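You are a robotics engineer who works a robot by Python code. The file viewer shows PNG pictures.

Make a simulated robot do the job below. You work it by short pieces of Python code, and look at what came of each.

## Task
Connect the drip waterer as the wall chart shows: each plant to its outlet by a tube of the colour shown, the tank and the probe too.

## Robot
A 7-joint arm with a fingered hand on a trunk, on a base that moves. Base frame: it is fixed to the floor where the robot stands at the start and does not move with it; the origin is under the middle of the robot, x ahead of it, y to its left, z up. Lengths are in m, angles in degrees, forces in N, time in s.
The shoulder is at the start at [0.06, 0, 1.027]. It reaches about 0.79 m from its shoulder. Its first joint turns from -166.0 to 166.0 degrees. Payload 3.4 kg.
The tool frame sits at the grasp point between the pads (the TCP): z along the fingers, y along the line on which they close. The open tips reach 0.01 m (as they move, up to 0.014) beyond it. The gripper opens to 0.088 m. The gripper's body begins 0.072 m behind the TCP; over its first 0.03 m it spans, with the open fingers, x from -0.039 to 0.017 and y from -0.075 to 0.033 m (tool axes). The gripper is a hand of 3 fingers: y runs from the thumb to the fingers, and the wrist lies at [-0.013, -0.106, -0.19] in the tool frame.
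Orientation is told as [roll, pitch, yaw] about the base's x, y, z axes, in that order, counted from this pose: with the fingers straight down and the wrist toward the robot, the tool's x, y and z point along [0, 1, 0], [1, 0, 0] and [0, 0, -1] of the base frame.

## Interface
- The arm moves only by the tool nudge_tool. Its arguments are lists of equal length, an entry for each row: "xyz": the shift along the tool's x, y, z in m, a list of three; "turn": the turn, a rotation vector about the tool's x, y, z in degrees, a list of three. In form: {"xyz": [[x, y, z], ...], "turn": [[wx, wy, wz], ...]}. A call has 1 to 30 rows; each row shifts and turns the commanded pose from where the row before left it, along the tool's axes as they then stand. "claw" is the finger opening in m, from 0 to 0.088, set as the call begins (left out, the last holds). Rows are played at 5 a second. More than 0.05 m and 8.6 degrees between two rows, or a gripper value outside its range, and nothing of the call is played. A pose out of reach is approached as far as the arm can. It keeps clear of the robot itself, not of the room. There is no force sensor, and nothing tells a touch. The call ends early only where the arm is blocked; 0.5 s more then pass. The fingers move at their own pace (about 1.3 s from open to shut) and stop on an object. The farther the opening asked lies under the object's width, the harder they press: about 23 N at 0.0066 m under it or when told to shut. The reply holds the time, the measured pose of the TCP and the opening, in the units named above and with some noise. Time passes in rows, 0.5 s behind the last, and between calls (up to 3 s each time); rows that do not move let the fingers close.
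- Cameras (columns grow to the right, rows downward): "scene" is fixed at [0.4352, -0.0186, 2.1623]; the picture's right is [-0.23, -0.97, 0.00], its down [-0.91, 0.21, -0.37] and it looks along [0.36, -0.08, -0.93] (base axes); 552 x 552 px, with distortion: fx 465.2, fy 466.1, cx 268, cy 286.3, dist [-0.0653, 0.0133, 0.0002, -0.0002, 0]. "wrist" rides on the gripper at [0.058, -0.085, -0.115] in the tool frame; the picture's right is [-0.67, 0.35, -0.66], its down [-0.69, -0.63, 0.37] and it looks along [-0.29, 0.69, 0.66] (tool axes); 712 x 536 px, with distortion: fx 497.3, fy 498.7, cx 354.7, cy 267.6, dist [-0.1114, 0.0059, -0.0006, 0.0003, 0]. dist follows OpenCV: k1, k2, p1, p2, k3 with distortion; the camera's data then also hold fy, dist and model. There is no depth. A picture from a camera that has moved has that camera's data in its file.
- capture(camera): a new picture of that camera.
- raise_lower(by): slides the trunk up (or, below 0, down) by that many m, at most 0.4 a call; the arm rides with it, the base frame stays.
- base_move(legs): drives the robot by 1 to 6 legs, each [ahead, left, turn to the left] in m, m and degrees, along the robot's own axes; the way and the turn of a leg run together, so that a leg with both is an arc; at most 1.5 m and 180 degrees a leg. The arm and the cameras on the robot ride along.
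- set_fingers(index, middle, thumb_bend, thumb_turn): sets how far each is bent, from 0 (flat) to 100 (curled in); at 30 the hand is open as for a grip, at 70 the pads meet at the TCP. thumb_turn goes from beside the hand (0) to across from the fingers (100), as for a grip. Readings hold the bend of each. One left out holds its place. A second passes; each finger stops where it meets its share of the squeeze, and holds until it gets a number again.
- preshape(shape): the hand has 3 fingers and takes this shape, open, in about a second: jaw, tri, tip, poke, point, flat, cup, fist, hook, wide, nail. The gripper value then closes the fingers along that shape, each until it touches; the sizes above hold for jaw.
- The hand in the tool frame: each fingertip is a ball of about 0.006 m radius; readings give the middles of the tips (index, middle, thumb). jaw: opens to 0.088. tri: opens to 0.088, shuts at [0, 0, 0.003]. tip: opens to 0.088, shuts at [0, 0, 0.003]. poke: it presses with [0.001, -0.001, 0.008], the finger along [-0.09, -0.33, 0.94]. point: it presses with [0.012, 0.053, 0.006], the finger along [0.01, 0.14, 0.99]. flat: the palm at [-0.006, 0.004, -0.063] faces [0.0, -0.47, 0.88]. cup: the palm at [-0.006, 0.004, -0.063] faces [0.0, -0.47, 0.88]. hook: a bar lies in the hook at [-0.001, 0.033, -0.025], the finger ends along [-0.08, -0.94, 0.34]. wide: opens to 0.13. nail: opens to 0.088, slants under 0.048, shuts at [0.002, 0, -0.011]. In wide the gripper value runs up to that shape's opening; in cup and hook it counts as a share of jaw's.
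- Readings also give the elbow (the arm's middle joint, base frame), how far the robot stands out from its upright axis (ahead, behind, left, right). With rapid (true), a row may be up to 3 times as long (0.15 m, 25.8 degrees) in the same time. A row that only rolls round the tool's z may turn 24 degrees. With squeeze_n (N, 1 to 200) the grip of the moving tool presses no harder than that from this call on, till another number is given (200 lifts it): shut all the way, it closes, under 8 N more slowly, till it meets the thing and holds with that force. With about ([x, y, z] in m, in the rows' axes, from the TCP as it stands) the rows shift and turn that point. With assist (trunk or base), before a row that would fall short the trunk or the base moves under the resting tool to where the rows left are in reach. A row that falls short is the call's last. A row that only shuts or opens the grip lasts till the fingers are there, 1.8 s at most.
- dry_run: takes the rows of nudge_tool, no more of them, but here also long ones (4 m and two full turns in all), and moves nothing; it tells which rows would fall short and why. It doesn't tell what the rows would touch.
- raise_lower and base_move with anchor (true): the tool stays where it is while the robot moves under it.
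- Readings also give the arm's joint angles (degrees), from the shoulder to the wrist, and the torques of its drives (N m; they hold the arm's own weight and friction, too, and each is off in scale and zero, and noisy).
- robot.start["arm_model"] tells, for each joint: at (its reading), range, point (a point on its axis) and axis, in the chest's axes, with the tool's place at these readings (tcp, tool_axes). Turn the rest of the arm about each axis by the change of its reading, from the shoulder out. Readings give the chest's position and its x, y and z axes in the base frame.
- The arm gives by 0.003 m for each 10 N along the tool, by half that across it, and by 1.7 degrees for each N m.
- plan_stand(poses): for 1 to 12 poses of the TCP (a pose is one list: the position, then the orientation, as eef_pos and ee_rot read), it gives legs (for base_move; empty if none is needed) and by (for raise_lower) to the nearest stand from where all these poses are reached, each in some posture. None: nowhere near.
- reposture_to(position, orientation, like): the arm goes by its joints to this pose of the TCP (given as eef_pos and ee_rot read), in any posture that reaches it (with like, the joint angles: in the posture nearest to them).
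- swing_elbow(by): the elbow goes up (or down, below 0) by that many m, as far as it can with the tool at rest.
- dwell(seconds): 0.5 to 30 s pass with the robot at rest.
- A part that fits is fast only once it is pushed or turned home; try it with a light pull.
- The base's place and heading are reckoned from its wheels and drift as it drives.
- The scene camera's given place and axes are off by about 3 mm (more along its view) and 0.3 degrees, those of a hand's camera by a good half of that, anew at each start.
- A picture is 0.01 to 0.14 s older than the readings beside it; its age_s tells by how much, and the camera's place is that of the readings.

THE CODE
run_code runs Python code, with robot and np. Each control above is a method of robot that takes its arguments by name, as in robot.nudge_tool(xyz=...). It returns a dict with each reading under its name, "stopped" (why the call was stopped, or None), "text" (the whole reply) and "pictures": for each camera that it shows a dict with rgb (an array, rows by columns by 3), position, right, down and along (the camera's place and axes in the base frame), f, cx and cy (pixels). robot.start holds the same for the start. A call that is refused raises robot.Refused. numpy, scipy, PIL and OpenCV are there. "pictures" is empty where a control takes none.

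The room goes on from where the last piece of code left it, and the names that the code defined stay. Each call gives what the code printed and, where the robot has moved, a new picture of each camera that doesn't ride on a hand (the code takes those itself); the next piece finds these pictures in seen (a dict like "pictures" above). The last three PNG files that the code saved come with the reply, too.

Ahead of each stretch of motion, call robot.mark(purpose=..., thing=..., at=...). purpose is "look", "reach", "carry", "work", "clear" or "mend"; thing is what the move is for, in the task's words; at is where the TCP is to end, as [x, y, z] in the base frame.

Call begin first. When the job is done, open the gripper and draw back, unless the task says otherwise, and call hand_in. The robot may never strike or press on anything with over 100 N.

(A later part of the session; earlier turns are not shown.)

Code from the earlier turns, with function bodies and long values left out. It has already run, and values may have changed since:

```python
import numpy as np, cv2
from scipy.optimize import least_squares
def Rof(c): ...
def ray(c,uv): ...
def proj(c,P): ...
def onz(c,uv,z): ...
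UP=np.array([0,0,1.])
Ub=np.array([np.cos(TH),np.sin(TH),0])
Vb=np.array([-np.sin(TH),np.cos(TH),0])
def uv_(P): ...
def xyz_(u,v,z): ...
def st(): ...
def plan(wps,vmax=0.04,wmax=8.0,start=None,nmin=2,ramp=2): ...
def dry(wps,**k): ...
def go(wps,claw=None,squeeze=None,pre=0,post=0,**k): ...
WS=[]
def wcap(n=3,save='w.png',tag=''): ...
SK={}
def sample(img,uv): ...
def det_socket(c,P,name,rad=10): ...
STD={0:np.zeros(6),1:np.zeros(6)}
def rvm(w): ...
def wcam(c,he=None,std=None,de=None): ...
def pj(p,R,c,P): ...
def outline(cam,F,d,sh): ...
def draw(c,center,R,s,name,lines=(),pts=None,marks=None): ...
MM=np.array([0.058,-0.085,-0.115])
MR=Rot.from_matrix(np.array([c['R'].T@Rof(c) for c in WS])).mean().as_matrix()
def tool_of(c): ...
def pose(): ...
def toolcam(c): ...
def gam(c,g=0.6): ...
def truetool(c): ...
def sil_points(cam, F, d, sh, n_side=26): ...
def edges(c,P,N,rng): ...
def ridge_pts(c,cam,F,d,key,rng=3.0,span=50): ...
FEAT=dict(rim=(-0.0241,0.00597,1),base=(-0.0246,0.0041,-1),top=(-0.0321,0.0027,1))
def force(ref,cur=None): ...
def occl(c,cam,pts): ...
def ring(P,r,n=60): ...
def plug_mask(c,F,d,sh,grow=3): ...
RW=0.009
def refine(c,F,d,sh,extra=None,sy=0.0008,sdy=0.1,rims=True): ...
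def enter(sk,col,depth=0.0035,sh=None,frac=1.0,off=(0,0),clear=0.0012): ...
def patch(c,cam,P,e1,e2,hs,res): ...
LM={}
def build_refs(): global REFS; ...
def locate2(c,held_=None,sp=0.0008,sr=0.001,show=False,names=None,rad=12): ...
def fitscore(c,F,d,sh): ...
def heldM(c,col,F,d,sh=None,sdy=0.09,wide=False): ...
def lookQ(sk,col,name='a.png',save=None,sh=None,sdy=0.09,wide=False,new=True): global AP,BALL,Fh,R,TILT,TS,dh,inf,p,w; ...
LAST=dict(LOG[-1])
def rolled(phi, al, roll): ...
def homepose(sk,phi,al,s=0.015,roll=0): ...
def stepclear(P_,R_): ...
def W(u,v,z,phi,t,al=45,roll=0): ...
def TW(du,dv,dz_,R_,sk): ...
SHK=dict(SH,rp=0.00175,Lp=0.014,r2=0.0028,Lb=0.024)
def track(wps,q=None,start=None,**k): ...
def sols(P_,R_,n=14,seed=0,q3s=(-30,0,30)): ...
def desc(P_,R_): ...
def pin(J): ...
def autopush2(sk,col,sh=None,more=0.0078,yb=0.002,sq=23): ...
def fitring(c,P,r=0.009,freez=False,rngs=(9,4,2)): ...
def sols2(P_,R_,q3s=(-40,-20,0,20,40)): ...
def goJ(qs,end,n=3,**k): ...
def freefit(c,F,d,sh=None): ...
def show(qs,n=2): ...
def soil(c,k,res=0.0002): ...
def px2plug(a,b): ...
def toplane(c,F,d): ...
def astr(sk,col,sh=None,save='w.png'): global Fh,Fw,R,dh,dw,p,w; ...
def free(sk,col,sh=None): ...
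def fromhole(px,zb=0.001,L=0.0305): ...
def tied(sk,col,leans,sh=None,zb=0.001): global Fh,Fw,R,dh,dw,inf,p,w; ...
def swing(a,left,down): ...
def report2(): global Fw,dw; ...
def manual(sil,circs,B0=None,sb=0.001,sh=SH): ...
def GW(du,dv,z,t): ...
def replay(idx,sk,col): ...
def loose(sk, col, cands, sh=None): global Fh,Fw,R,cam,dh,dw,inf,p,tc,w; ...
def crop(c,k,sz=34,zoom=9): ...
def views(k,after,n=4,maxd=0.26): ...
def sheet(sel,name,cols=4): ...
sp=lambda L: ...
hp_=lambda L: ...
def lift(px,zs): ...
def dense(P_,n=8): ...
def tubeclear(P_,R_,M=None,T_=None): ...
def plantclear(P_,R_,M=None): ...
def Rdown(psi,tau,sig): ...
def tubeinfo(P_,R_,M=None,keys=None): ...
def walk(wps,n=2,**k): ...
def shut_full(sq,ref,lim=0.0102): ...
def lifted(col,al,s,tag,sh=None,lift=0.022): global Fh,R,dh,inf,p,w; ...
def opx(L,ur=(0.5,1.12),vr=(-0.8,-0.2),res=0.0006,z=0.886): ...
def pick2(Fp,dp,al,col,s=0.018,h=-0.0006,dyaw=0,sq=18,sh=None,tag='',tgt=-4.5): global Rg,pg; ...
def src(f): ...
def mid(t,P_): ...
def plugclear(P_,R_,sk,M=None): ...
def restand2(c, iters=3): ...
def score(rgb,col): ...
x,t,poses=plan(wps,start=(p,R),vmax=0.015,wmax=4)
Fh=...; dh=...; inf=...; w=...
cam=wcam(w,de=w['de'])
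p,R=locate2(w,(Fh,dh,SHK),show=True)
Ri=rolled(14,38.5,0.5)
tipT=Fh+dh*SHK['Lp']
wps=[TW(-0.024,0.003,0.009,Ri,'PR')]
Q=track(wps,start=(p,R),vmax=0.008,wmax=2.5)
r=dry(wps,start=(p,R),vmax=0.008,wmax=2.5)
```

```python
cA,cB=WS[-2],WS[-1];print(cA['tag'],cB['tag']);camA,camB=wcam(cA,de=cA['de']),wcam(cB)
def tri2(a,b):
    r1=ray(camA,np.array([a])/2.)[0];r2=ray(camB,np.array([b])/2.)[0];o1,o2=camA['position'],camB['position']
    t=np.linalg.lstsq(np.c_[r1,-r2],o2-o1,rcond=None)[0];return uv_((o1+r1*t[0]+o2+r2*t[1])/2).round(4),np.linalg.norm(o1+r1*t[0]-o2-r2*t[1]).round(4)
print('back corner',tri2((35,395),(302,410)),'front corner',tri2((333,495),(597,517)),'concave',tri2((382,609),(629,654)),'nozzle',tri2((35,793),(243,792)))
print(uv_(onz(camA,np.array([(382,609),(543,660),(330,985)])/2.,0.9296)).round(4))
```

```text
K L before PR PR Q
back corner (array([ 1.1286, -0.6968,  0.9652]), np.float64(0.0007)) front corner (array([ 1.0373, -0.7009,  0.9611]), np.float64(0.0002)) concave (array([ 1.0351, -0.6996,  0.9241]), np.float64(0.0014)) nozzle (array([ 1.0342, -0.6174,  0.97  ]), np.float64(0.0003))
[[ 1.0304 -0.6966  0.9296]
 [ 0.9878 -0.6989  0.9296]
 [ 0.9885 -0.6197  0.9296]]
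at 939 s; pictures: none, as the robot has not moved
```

```python
def linedefs(g):
    vR,uS,uF,uB,zU=g;zL=0.9296
    return dict(Ur=((uS+0.004,vR,zU),(uB-0.004,vR,zU)),Ub=((uB,vR+0.004,zU),(uB,vR+0.06,zU)),V=((uS,vR,zL+0.004),(uS,vR,zU-0.003)),
                Cc=((uS,vR+0.003,zL),(uS,vR+0.075,zL)),Lr=((uF+0.003,vR,zL),(uS-0.003,vR,zL)))
def seg3(d,n=24): return xyz_(*d[0])+np.linspace(0,1,n)[:,None]*(xyz_(*d[1])-xyz_(*d[0]))
def line_pts(c,cam,d,rng,pm=None):
    X=seg3(d,30);Q=(X-cam['position'])@Rof(cam);X=X[(Q[:,2]>0.04)&(np.hypot(Q[:,0],Q[:,1])<0.95*Q[:,2])]
    if len(X)<4: return np.zeros((0,2))
    P=proj(cam,X);T=np.gradient(P,axis=0);N=np.c_[T[:,1],-T[:,0]];N/=np.linalg.norm(N,axis=1)[:,None];H,W_=c['rgb'].shape[:2]
    ok=(P[:,0]>8)&(P[:,0]<W_-9)&(P[:,1]>8)&(P[:,1]<H-9)
    if ok.sum()<4: return np.zeros((0,2))
    P,N=P[ok],N[ok];E_,b,ok=edges(c,P,N,rng);f=c['rgb'].astype(np.float32)
    for off in (-5,-2.5,2.5,5):
        Y=E_+N*off;ok&=~occl(c,cam,Y);s_=sample(f,Y);ok&=(s_[:,0]-s_[:,2]>18)&(s_[:,0]>s_[:,1])
        if pm is not None: ok&=pm[np.clip(Y[:,1]+.5,0,H-1).astype(int),np.clip(Y[:,0]+.5,0,W_-1).astype(int)]==0
    return E_[ok]
def line_res(o,Rc,c,d,pts):
    A_,B_=xyz_(*d[0]),xyz_(*d[1]);n=np.cross(A_-o,B_-o);n/=np.linalg.norm(n);return (pts@Rc.T)@n/np.linalg.norm(pts,axis=1)*497
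def loc_rays(c,cam,pts): return ray(cam,pts)@Rof(cam)
def ring_res(o,Rc,k,loc):
    D=loc@Rc.T;t=(SK[k][2]-o[2])/D[:,2];X=o+t[:,None]*D-SK[k];r_=np.linalg.norm(X,axis=1);n=X/r_[:,None];g=np.linalg.norm(n-np.outer((n*D).sum(1)/D[:,2],UP),axis=1);return (r_-RW)/g/t*497
def ring_pts2(c,cam,k,rng,pm=None):
    a=np.linspace(0,2*np.pi,72,endpoint=False);P=proj(cam,SK[k]+RW*(np.outer(np.cos(a),Ub)+np.outer(np.sin(a),Vb)));T=np.roll(P,-1,0)-np.roll(P,1,0);N=np.c_[T[:,1],-T[:,0]];N/=np.linalg.norm(N,axis=1)[:,None]
    if np.mean(((P-P.mean(0))*N).sum(1))<0: N=-N
    E_,b,ok=edges(c,P,N,rng);f=c['rgb'].astype(np.float32);ci=sample(f,E_-N*2);co=sample(f,E_+N*2.5);sat=lambda x:(x.max(1)-x.min(1))/(x.mean(1)+5)
    ok&=(sat(ci)<0.3)&(co[:,0]-co[:,1]>0.22*co[:,0])&(ci.mean(1)>55)&(ci.mean(1)<175)
    return E_[ok]
G_=np.array([-0.6982,1.031,0.988,1.125,0.963]);des=[cA['de'].copy(),np.zeros(6)];cs=[cA,cB];pmB=plug_mask(cB,Fh,dh,SHK)
for rng in (9,5,2.5,2):
    obs=[]
    for c,de,pm in zip(cs,des,(None,pmB)):
        cam=wcam(c,de=de);L=linedefs(G_);px={k:line_pts(c,cam,d,rng,pm) for k,d in L.items()};px['ring']=ring_pts2(c,cam,'PR',min(rng,3))
        obs.append({k:loc_rays(c,cam,v) for k,v in px.items() if len(v)>3});c['px']=px
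    c0=[wcam(c) for c in cs]
    def fn(x,rep=False):
        L=linedefs(x[:5]);out=[]
        for i,(c,ob) in enumerate(zip(cs,obs)):
            d=x[5+6*i:11+6*i];o=c0[i]['position']+d[:3];Rc=rvm(d[3:])@Rof(c0[i]);out.append(d/np.r_[[0.0012]*3,[0.0015]*3])
            for k,v in ob.items():
                r=ring_res(o,Rc,'PR',v) if k=='ring' else line_res(o,Rc,c,L[k],v)
                if rep: print(i,k,len(v),'med %.2f mad %.2f'%(np.median(r),np.median(np.abs(r-np.median(r)))),end=' | ')
                out.append(r/0.3*(0.4 if k!='Cc' else 0.15))
        return np.concatenate(out+[(x[:5]-[-0.6982,1.031,0.988,1.125,0.963])/0.003])
    o=least_squares(fn,np.r_[G_,des[0],des[1]],x_scale=1e-3,loss='soft_l1');G_=o.x[:5];des=[o.x[5:11],o.x[11:17]]
fn(o.x,True);print();print(G_,[ (d*1e3).round(2) for d in des],(np.sqrt(np.diag(np.linalg.inv(o.jac.T@o.jac)))*1e3).round(2))
for c,de,nm in zip(cs,des,('a.png','b.png')):
    cam=wcam(c,de=de);draw(gam(c,0.8),np.array([200,300]),160,3,nm,[proj(cam,seg3(d)) for d in linedefs(G_).values()]+[proj(cam,ring(SK['PR'],0.009))],np.concatenate(list(c['px'].values())))
```

```text
0 Ur 24 med 0.19 mad 0.07 | 0 V 28 med -0.20 mad 0.05 | 0 Cc 10 med -1.64 mad 0.09 | 0 Lr 29 med 0.15 mad 0.12 | 0 ring 72 med -0.03 mad 0.06 | 1 Ur 22 med 0.01 mad 0.10 | 1 Cc 13 med -1.71 mad 0.19 | 1 ring 25 med 0.08 mad 0.08 | 
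[-0.6976  1.0316  0.988   1.125   0.9652] [array([ 0.34, -0.46, -1.4 ,  3.87,  0.09, -4.76]), array([-1.12, -0.12,  0.31,  0.2 , -0.31, -0.65])] [0.15 0.23 3.   3.   0.33 0.55 0.83 0.79 3.68 1.45 2.84 0.63 0.39 0.77 1.48 1.44 1.56]
at 939 s; pictures: a.png, b.png
```

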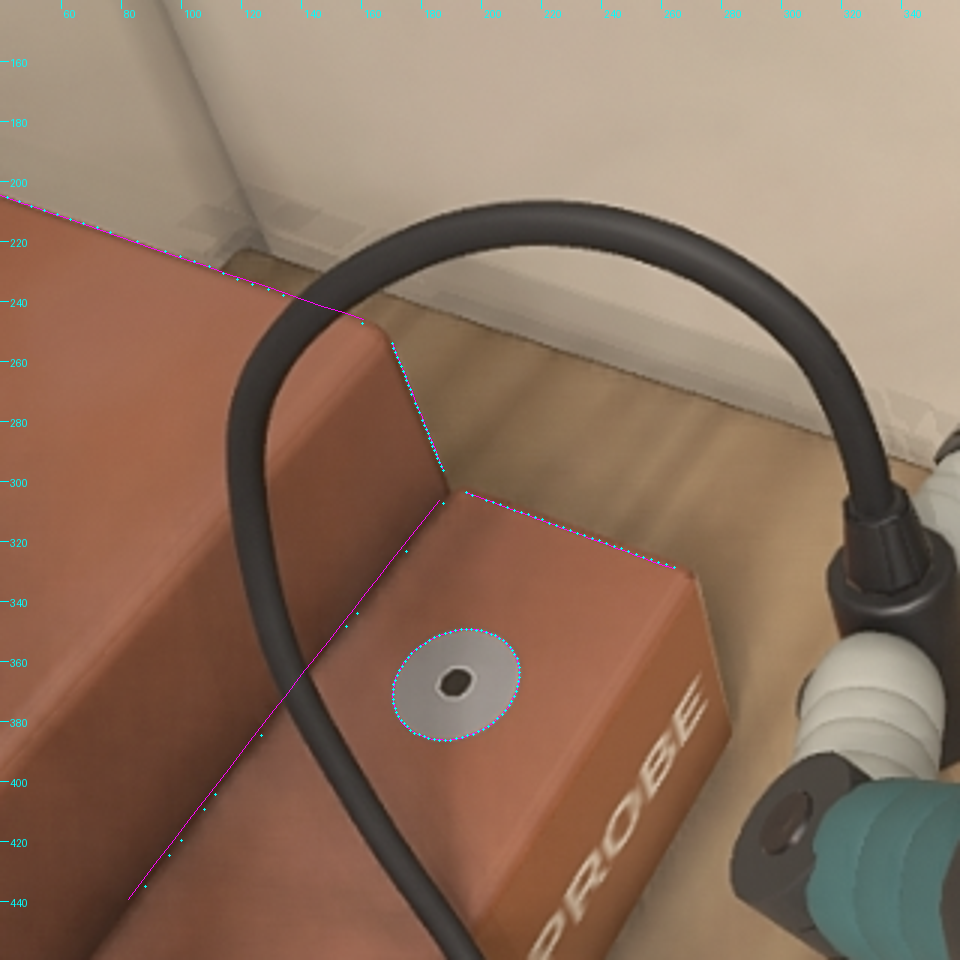

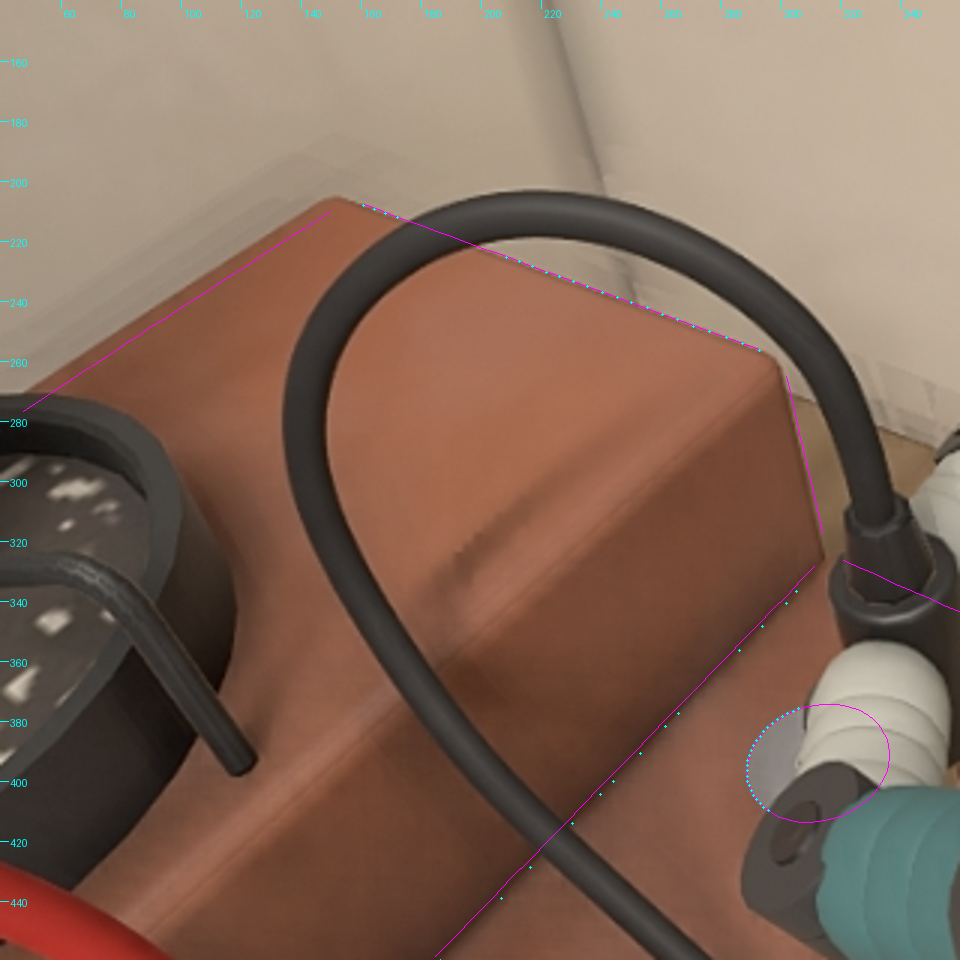

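```python
def linedefs(g):
    vR,uS,uC,uB,zU,vL,yaw=g;zL=0.9296;uF=0.988
    L=dict(Ur=((uS+0.004,vR,zU),(uB-0.004,vR,zU)),Ub=((uB,vR+0.004,zU),(uB,vR+0.06,zU)),V=((uS,vR,zL+0.003),(uS,vR,zU-0.003)),
                Cc=((uC,vR+0.003,zL),(uC,vR+0.075,zL)),Lr=((uF+0.003,vL,zL),(uS-0.003,vL,zL)))
    f=lambda a:(a[0]-yaw*(a[1]+0.668),a[1]+yaw*(a[0]-1.01),a[2])
    return {k:(f(d[0]),f(d[1])) for k,d in L.items()}
def line_pts(c,cam,d,rng,pm=None):
    X=seg3(d,36);Q=(X-cam['position'])@Rof(cam);X=X[(Q[:,2]>0.04)&(np.hypot(Q[:,0],Q[:,1])<0.95*Q[:,2])]
    if len(X)<4: return np.zeros((0,2))
    P=proj(cam,X);T=np.gradient(P,axis=0);N=np.c_[T[:,1],-T[:,0]];N/=np.linalg.norm(N,axis=1)[:,None];H,W_=c['rgb'].shape[:2]
    ok=(P[:,0]>8)&(P[:,0]<W_-9)&(P[:,1]>8)&(P[:,1]<H-9)
    if ok.sum()<4: return np.zeros((0,2))
    P,N=P[ok],N[ok];E_,b,ok=edges(c,P,N,rng);ok|=(b>2.5)&(np.abs(((E_-P)*N).sum(1))<rng-0.3);f=c['rgb'].astype(np.float32);side=[]
    for off in (-4,-2,2,4):
        Y=E_+N*off;s_=sample(f,Y);ok&=(s_[:,0]-s_[:,2]>18)&(s_[:,0]>s_[:,1]);side.append((s_[:,0]-s_[:,1])/s_[:,0])
        if pm is not None: ok&=pm[np.clip(Y[:,1]+.5,0,H-1).astype(int),np.clip(Y[:,0]+.5,0,W_-1).astype(int)]==0
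    ok&=(np.maximum(side[0],side[3])>0.27)&(np.maximum(side[0],side[3])<0.55)
    return E_[ok]
G0_=np.array([-0.6976,1.0316,1.0308,1.130,0.9652,-0.6976,0.0]);G_=G0_.copy();des=[cA['de'].copy(),des[1]];cb=np.zeros(3)
for rng in (6,3,2,2):
    obs=[]
    for c,de,pm in zip(cs,des,(None,pmB)):
        cam=wcam(c,de=de);L=linedefs(G_);px={k:line_pts(c,cam,d,rng,pm) for k,d in L.items()};px['ring']=ring_pts2(c,cam,'PR',min(rng,3))
        obs.append({k:loc_rays(c,cam,v) for k,v in px.items() if len(v)>3});c['px']=px
    def fn(x,rep=False):
        L=linedefs(x[:7]);out=[x[19:22]/0.002,(x[7:10]+x[13:16])/2/0.002,(x[7:10]-x[13:16])/0.0009,[(x[0]-x[5])/0.0002]]
        for i,(c,ob) in enumerate(zip(cs,obs)):
            d=x[7+6*i:13+6*i];o=c0[i]['position']+d[:3];Rc=rvm(d[3:])@Rof(c0[i]);out.append((d[3:]-x[19:22])/0.001)
            for k,v in ob.items():
                r=ring_res(o,Rc,'PR',v) if k=='ring' else line_res(o,Rc,c,L[k],v)
                if rep: print(i,k,len(v),'med %.2f mad %.2f'%(np.median(r),np.median(np.abs(r-np.median(r)))),end=' | ')
                r=r/0.3;r=np.sign(r)*np.sqrt(2.25*np.log1p((r/1.5)**2));out.append(r*(0.4 if k!='Cc' else 0.25))
        return np.concatenate(out+[(x[:7]-G0_)/0.003,[(x[9]+x[15])/2/0.0008]])
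    o=least_squares(fn,np.r_[G_,des[0],des[1],cb],x_scale=1e-3);G_=o.x[:7];des=[o.x[7:13],o.x[13:19]];cb=o.x[19:]
fn(o.x,True);print();print(G_,[ (d*1e3).round(2) for d in des],(cb*1e3).round(1),(np.sqrt(np.diag(np.linalg.inv(o.jac.T@o.jac)))*1e3).round(2))
cB['de']=des[1];cam=wcam(cB,de=des[1]);draw(gam(cB,0.8),np.array([200,300]),160,3,'b.png',[proj(cam,seg3(d)) for d in linedefs(G_).values()]+[proj(cam,ring(SK['PR'],0.009))],np.concatenate(list(cB['px'].values())))
p,R=truetool(cB);print(uv_(p+R@(Fh+dh*SHK['Lp'])-SK['PR'])*1e3)
```

```text
0 Ur 31 med 0.07 mad 0.16 | 0 V 36 med -0.00 mad 0.05 | 0 Cc 33 med 0.05 mad 0.16 | 0 Lr 36 med -0.12 mad 0.18 | 0 ring 72 med 0.06 mad 0.05 | 1 Ur 27 med -0.06 mad 0.08 | 1 Ub 33 med 0.00 mad 0.03 | 1 Cc 32 med -0.03 mad 0.08 | 1 Lr 10 med 1.19 mad 0.07 | 1 ring 25 med 0.03 mad 0.04 | 
[-0.698   1.0325  1.0306  1.13    0.9645 -0.698   0.0014] [array([-0.27, -0.16, -0.74,  0.53,  0.63, -0.38]), array([-0.62, -0.34, -0.29,  0.77,  0.08, -1.11])] [ 0.6  0.3 -0.7] [0.24 0.32 0.12 0.71 0.39 0.15 2.2  0.55 0.48 0.63 1.94 1.9  1.94 0.58 0.45 0.61 1.94 1.89 1.96 1.75 1.72 1.77]
[-22.1391   0.9538   8.8327]
at 939 s; pictures: b.png
```

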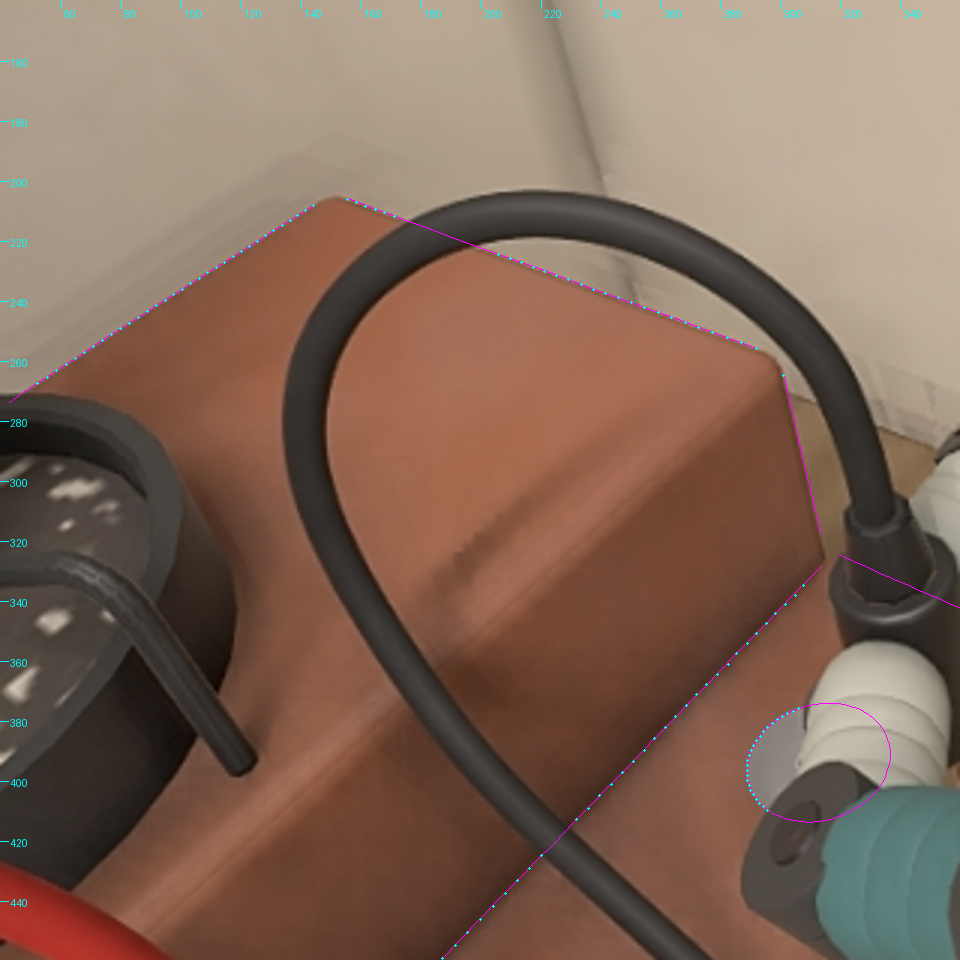

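```python
DEB=des[1].copy();LINES=linedefs(G_)
w8=wcap(n=8,tag='PR still',save=None);tc=toolcam(w8)
print(FEAT);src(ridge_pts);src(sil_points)
for dy0 in (-0.05,0.0,0.05):
    d0=dh.copy();d0[1]=dy0;d0/=np.linalg.norm(d0);Q_=Fh+dh*inf['s'];F2,d2,i2=refine(w8,Q_-d0*inf['s'],d0,SHK,sy=0.0005,sdy=0.15)
    F2,d2,i2=refine(w8,F2,d2,SHK,sy=0.0005,sdy=0.15)
    print(dy0,'al %.1f dy %.3f'%(np.degrees(np.arctan2(d2[2],-d2[0])),d2[1]),i2,fitscore(w8,F2,d2,SHK).round(1),(uv_(p+R@(F2+d2*SHK['Lp'])-SK['PR'])*1e3).round(1))
im=gam(w8,0.6);draw(im,proj(tc,F2-d2*0.011),55,9,'a.png',outline(tc,F2,d2,SHK));draw(im,proj(tc,F2-d2*0.011),55,9,'b.png',[])
```

```text
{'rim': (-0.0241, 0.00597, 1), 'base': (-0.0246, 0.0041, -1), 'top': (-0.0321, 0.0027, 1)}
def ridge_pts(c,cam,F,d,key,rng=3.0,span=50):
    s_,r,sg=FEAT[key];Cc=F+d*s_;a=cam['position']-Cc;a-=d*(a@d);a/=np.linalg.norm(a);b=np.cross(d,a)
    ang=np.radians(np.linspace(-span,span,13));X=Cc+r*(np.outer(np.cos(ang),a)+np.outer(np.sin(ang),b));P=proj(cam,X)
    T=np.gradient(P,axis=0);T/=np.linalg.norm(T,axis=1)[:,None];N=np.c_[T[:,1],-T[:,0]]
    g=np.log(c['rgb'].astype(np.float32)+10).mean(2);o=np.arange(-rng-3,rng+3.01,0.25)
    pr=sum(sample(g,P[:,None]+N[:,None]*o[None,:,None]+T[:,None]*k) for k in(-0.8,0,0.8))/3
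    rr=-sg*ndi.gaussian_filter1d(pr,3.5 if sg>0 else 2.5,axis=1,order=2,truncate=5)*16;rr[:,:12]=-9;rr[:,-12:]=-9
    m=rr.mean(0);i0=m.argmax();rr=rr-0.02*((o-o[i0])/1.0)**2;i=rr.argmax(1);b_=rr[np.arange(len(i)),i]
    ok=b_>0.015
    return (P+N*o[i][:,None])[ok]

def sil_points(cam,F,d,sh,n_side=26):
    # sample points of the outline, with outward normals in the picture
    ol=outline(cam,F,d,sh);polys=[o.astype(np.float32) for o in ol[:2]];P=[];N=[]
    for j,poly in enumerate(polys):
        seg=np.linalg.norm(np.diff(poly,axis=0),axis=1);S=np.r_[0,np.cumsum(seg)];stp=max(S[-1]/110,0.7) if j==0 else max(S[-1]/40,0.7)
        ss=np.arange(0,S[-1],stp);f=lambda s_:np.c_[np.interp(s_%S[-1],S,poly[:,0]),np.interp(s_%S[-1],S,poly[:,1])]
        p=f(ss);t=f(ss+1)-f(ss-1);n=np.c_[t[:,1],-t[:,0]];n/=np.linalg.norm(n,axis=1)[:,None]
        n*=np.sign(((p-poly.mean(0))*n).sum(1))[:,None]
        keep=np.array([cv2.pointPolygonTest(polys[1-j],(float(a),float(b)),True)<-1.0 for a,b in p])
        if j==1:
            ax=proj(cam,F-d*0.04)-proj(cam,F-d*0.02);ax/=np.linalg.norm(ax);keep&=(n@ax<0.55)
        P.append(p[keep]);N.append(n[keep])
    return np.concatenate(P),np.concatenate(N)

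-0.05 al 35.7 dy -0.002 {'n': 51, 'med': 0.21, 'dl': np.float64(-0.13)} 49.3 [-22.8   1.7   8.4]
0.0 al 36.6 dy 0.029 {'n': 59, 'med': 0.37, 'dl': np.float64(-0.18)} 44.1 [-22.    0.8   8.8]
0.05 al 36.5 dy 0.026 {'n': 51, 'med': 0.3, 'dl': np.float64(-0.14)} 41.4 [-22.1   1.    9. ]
at 939 s; pictures: a.png, b.png
```

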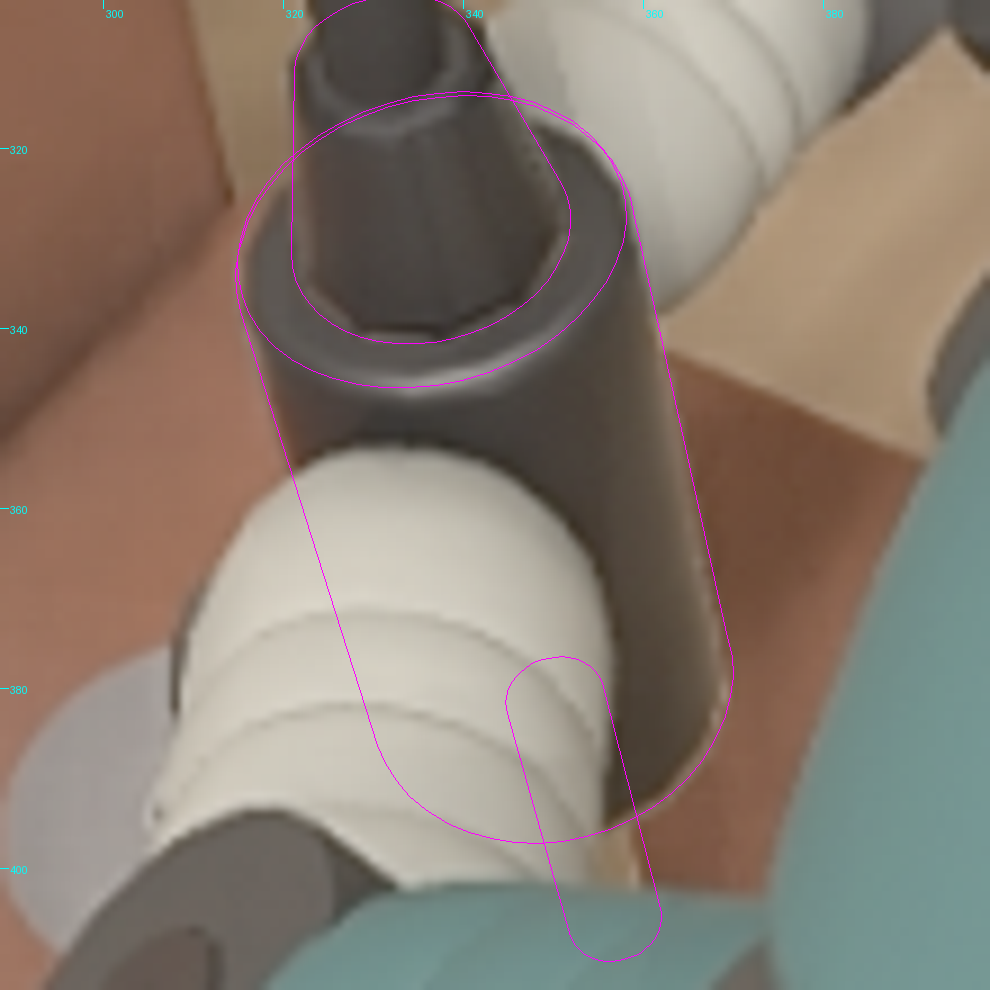

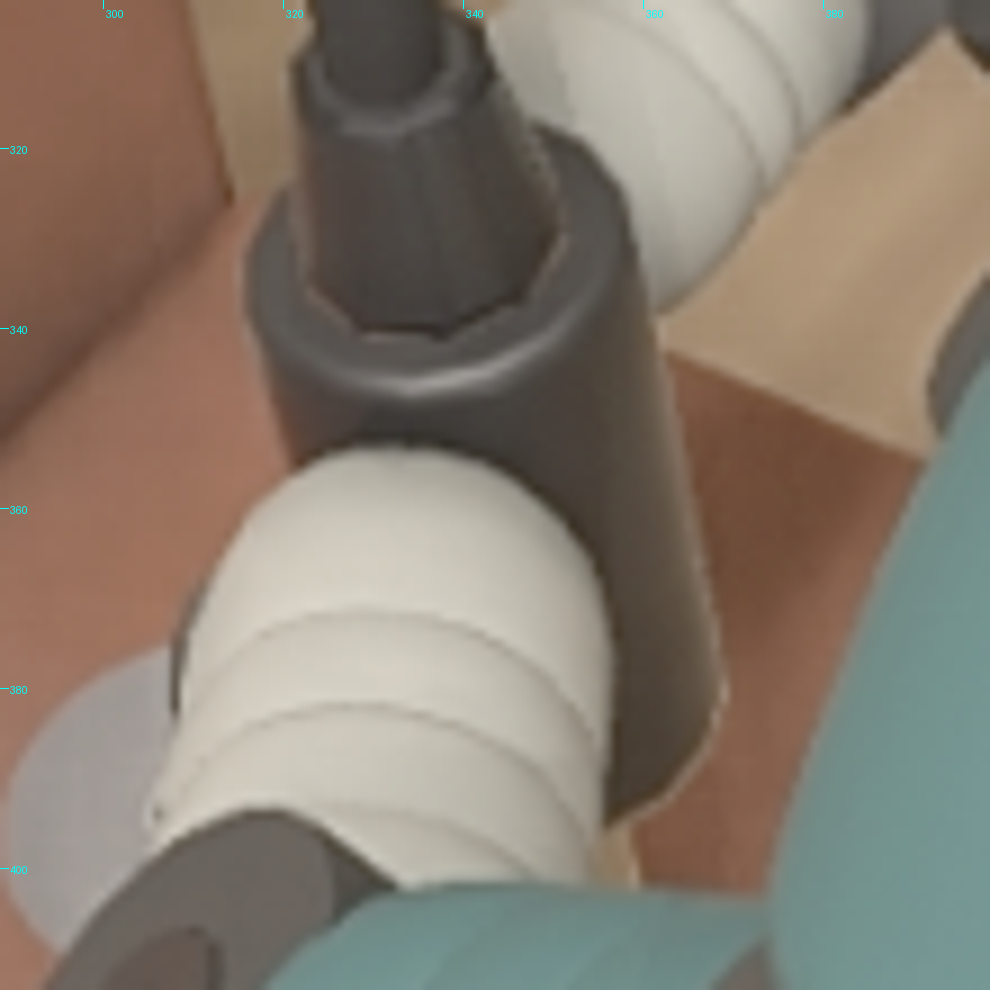

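```python
def bodymask(c,F,d,sh):
    m=np.zeros(c['rgb'].shape[:2],np.uint8)
    for o_ in outline(toolcam(c),F,d,sh)[:3]: cv2.fillConvexPoly(m,o_.round().astype(np.int32),1)
    return cv2.dilate(m,np.ones((3,3),np.uint8))
camB=wcam(cB,de=DEB);LB={}
for k,d in LINES.items():
    v=line_pts(cB,camB,d,2.5,bodymask(cB,Fh,dh,SHK))
    if len(v)>4: LB[k]=np.median(line_res(camB['position'],Rof(camB),cB,d,loc_rays(cB,camB,v)))
print(LB)
_locate2=locate2
def locate3(c,held_=None,name=None):
    pm=bodymask(c,*held_) if held_ else None;cam0=wcam(c);de=DEB.copy();c['obs']={};c['lm']={}
    for rng in (4.5,2.5,2):
        cam=wcam(c,de=de);px={k:line_pts(c,cam,d,rng,pm) for k,d in LINES.items() if k in LB and k!='Lr'};px['ring']=ring_pts2(c,cam,'PR',min(rng,3));ob={k:loc_rays(c,cam,v) for k,v in px.items() if len(v)>4}
        def res(d,k):
            o=cam0['position']+d[:3];Rc=rvm(d[3:])@Rof(cam0);return ring_res(o,Rc,'PR',ob[k]) if k=='ring' else line_res(o,Rc,c,LINES[k],ob[k])-LB[k]
        def fn(d):
            out=[(d-DEB)/np.r_[[0.0006]*3,[0.001]*3]]
            for k in ob: r=res(d,k)/0.3;out.append(np.sign(r)*np.sqrt(2.25*np.log1p((r/1.5)**2))*(0.4 if k!='Cc' else 0.25))
            return np.concatenate(out)
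        o=least_squares(fn,de,x_scale=1e-3);de=o.x
    c['de']=de;c['px']=px;c['rings']={'PR':px['ring']} if len(px['ring']) else {};c['sd']=np.sqrt(np.diag(np.linalg.inv(o.jac.T@o.jac)))[:3]
    print('   de',((de-DEB)*1e3).round(2),{k:(len(v),round(float(np.median(res(de,k))),2)) for k,v in ob.items()})
    if name: cam=wcam(c,de=de);draw(gam(c,0.8),np.array([240,320]),160,3,name,[proj(cam,seg3(d)) for d in LINES.values()]+[proj(cam,ring(SK['PR'],0.009))],np.concatenate(list(px.values())))
    return truetool(c)
def locate2(c,held_=None,**k):
    if c['stand']==7 and np.linalg.norm(tool_of(c)[0]-SK['PR'])<0.06: return locate3(c,held_,'b.png')
    return _locate2(c,held_,**k)
d0=dh.copy();d0[1]=-0.05;d0/=np.linalg.norm(d0);F2,d2,i2=refine(w8,Fh+dh*inf['s']-d0*inf['s'],d0,SHK,sy=0.0005,sdy=0.15);Fh,dh,_=refine(w8,F2,d2,SHK,sy=0.0005,sdy=0.15)
Ri=rolled(14,37,0.0);tipT=Fh+dh*SHK['Lp'];print(np.degrees(uv_(Ri@dh)[:2]))
wps=[TW(-0.0005,0.0,0.0035,Ri,'PR')];Q=track(wps,start=(p,R),vmax=0.007,wmax=2.5);print(Q.round().astype(int)[-1])
r=dry(wps,start=(p,R),vmax=0.007,wmax=2.5)
if 'every row' in r['text']:
    go(wps,start=(p,R),vmax=0.007,wmax=2.5);st();REF=dict(LAST);lookQ('PR','k',save='w.png',sh=SHK)
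```

```text
{'Ur': np.float64(-0.060650730483042745), 'Ub': np.float64(0.002400579698240234), 'V': np.float64(-0.24985345117002972), 'Cc': np.float64(-0.026682882977633188), 'Lr': np.float64(1.2012987303731764)}
[-1.2729 -0.1863]
[  7  69 -24  46   2   7  89   0]
5 rows: every row is in reach
fingertips at the last pose, as now bent (base frame): [[1.11, -0.5, 0.965], [1.071, -0.505, 0.98], [1.099, -0.481, 0.964]]
t 940.4 uvz [ 1.0133 -0.6687  0.9555] rpy [52.5, -0.2, -66.3] gap 0.0081 q [6.7, 68.6, -24.1, 48.3, 2.1, 6.4, 88.7] elb [ 0.5621 -0.4829  1.1537]
   tips [[0.003, 0.0087, -0.0106], [-0.0071, -0.0016, -0.0501], [0.0013, -0.0128, -0.0117]] bend [74.0, 100.0, 50.0, 100.0] tq [1.18, -14.24, -2.57, -5.1, 0.01, -0.56, 0.03]
held al 36.5 dy 0.001 s -17.6 out 1.2 n 55 med 0.26 scores [51, 50, 49, 47, 19, 18] x idx 3.0 thumb 1.3
   de [ 0.93 -0.58 -0.56 -0.11  0.29 -0.36] {'Ur': (20, -0.08), 'Ub': (34, 0.09), 'V': (20, 0.02), 'Cc': (20, -0.34)}
   sd [0.2 0.2 0.3] tip-sock [-2.   0.3  2.3] ball [-1.9  0.3  4. ] tilt [-0.7 -0.3] axis at pinch [-1.5  0.5 33.9] t 940.4
at 940 s; pictures: scene, w.png, b.png, a.png
```

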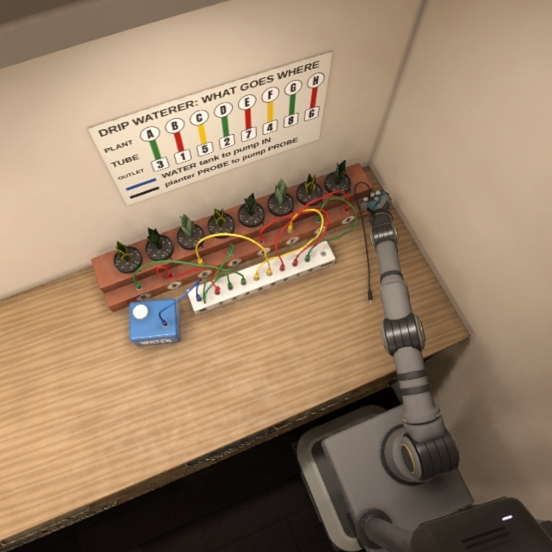

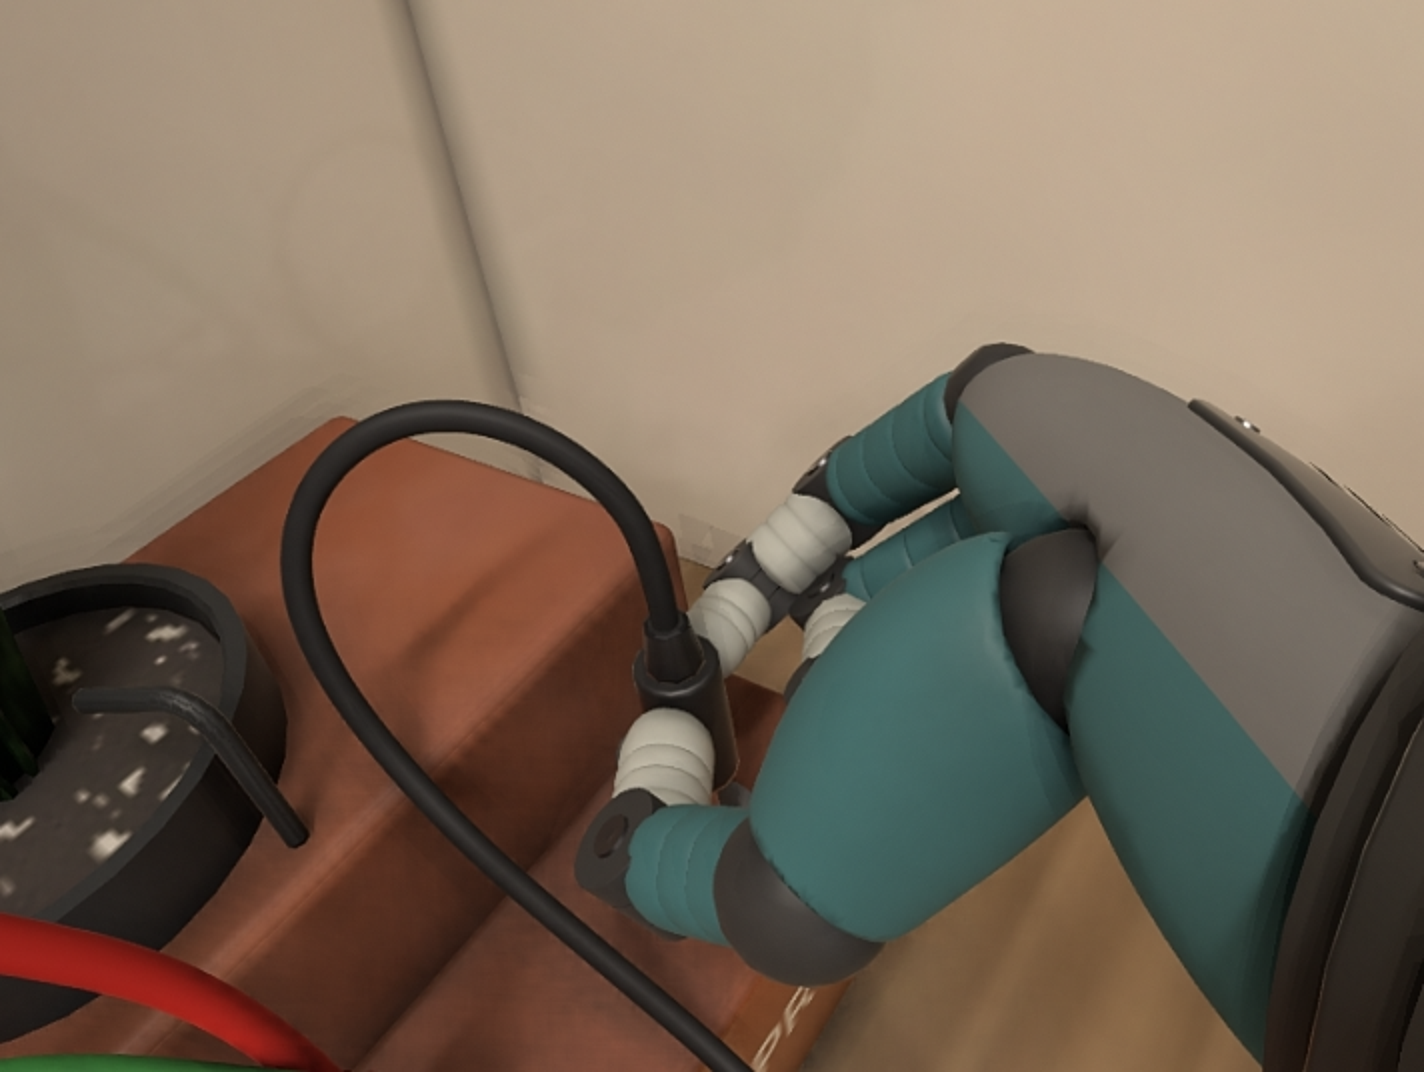

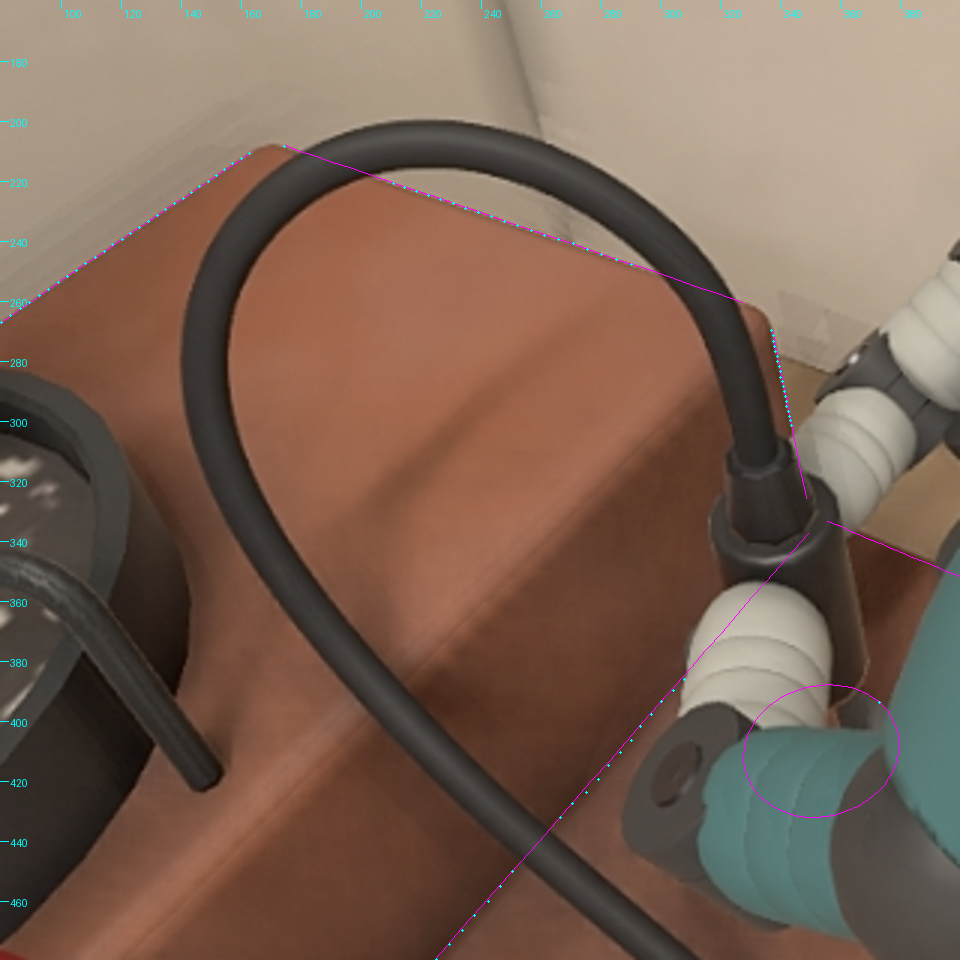

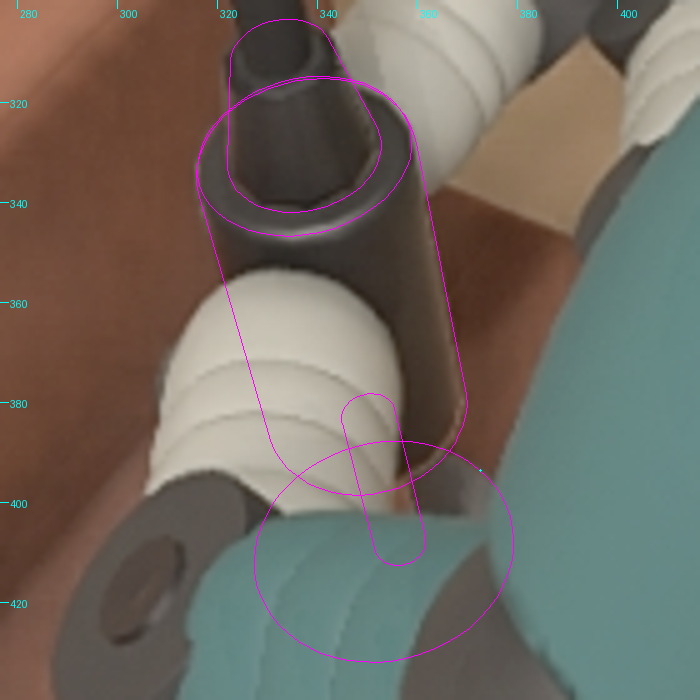

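```python
robot.mark(purpose='work',thing='black probe plug into the planter PROBE socket',at=list(map(float,SK['PR']-R@Fh)))
tipT=Fh+dh*SHK['Lp'];go([TW(0.0001,0.0,0.0018,R,'PR')],start=(p,R),vmax=0.004);print(force(REF));lookQ('PR','k',sh=SHK)
```

```text
[-1.2  0.4  0.4]
held al 36.7 dy -0.025 s -16.2 out 1.3 n 61 med 0.26 scores [52, 49, 47, 46, 46, 45] x idx 2.6 thumb 2.0
   de [ 1.24 -0.81  0.22 -0.33 -0.21 -0.45] {'Ur': (24, -0.11), 'Ub': (34, 0.06), 'V': (17, 0.07), 'Cc': (12, -0.37)}
   sd [0.2 0.2 0.3] tip-sock [0.4 1.1 4.1] ball [0.5 1.1 5.9] tilt [-1.   1.1] axis at pinch [ 1.   0.5 34.4] t 941.2
at 941 s; pictures: scene, b.png, a.png
```

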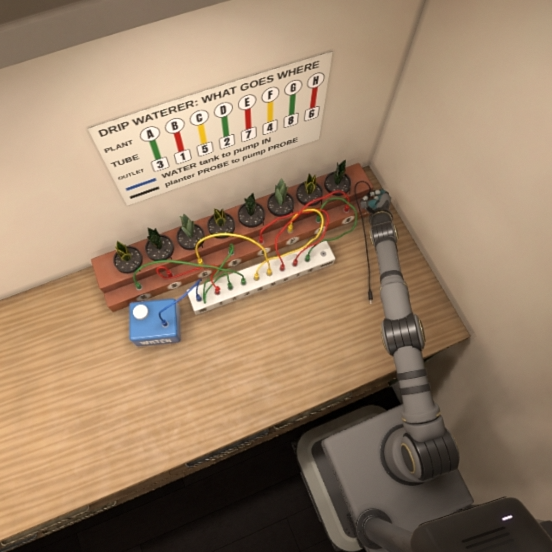

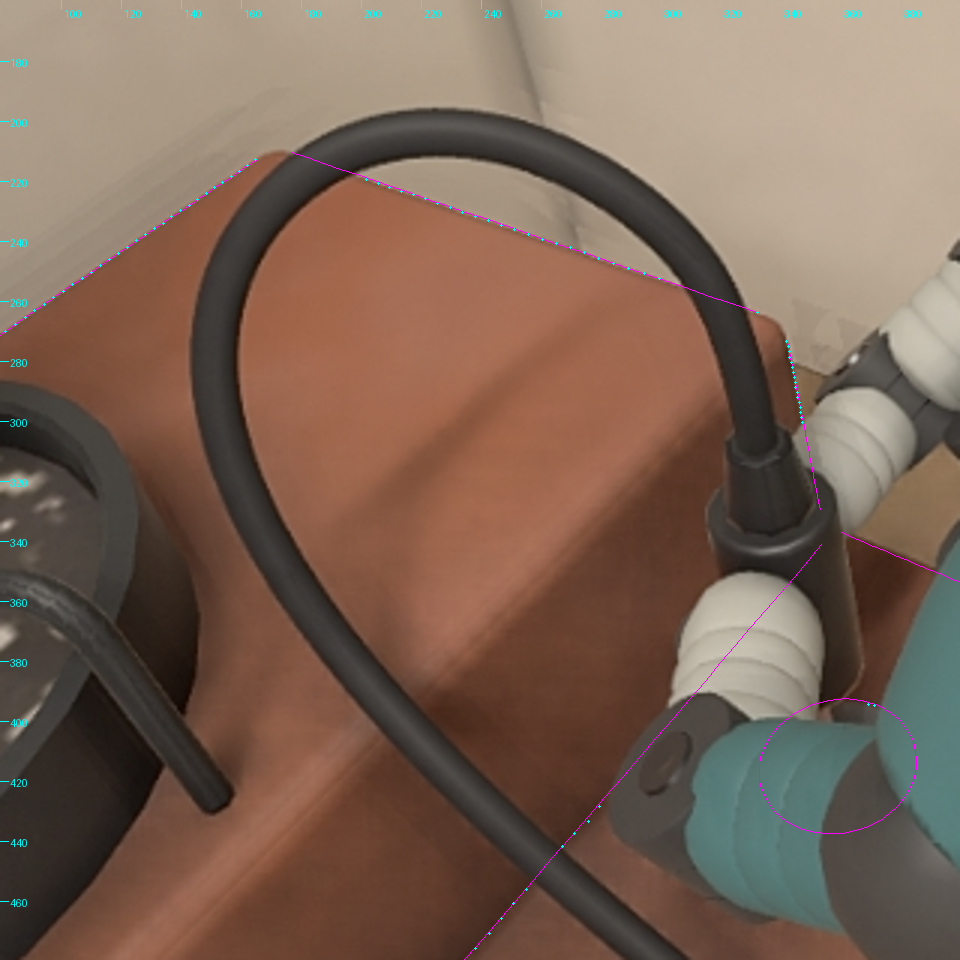

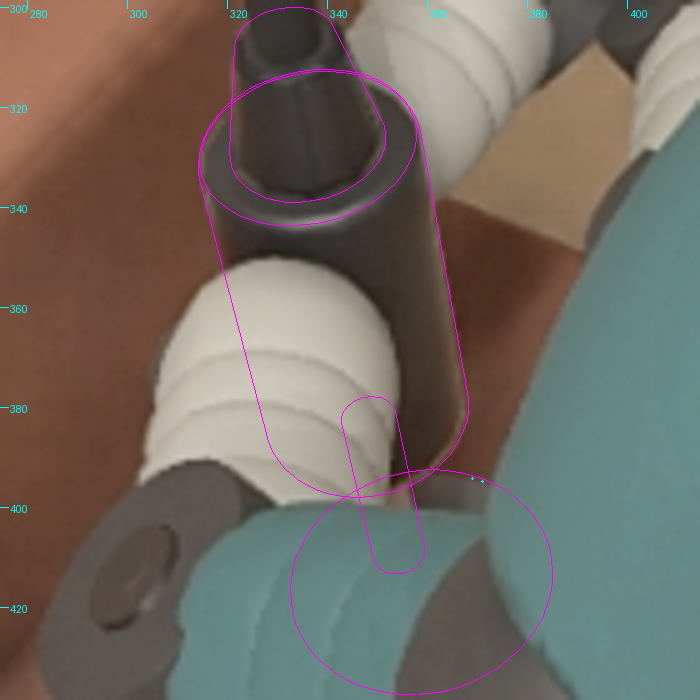

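```python
TILT=np.zeros(2);enter('PR','k',depth=0.0035,clear=0.0018,sh=SHK,off=(-0.0001,0.0001));st()
```

```text
force [ 1.   0.3 -1.8]
held al 35.6 dy -0.020 s -16.4 out 1.2 n 61 med 0.32 scores [48, 46, 46, 45, 43, 31] x idx 2.6 thumb 3.1
   de [ 0.83 -0.44  0.78 -0.13 -0.61 -0.31] {'Ur': (24, -0.06), 'Ub': (33, 0.01), 'V': (23, 0.01), 'Cc': (20, -0.13)}
   sd [0.2 0.2 0.2] tip-sock [-0.3 -0.4 -2.3] ball [-0.3 -0.4 -0.5] tilt [-1.8  0.5] axis at pinch [ 0.6 -0.7 28.1] t 942.4
   in hole: gap 11.9 lean [ 1.4 -0.6] fix [-0.8  0.3] {'n': 58, 'med': 0.29, 'dl': np.float64(-0.06)}
t 942.4 uvz [ 1.015  -0.6705  0.9484] rpy [52.8, -0.2, -66.3] gap 0.0084 q [7.0, 70.3, -24.4, 46.3, 2.4, 6.5, 88.9] elb [ 0.5645 -0.4838  1.1481]
   tips [[0.0026, 0.0074, -0.0112], [-0.0071, -0.0016, -0.0501], [0.0031, -0.0123, -0.0127]] bend [74.0, 100.0, 50.0, 100.0] tq [0.74, -13.23, -2.02, -4.05, -0.02, -0.42, -0.02]
at 942 s; pictures: scene, b.png, a.png
```

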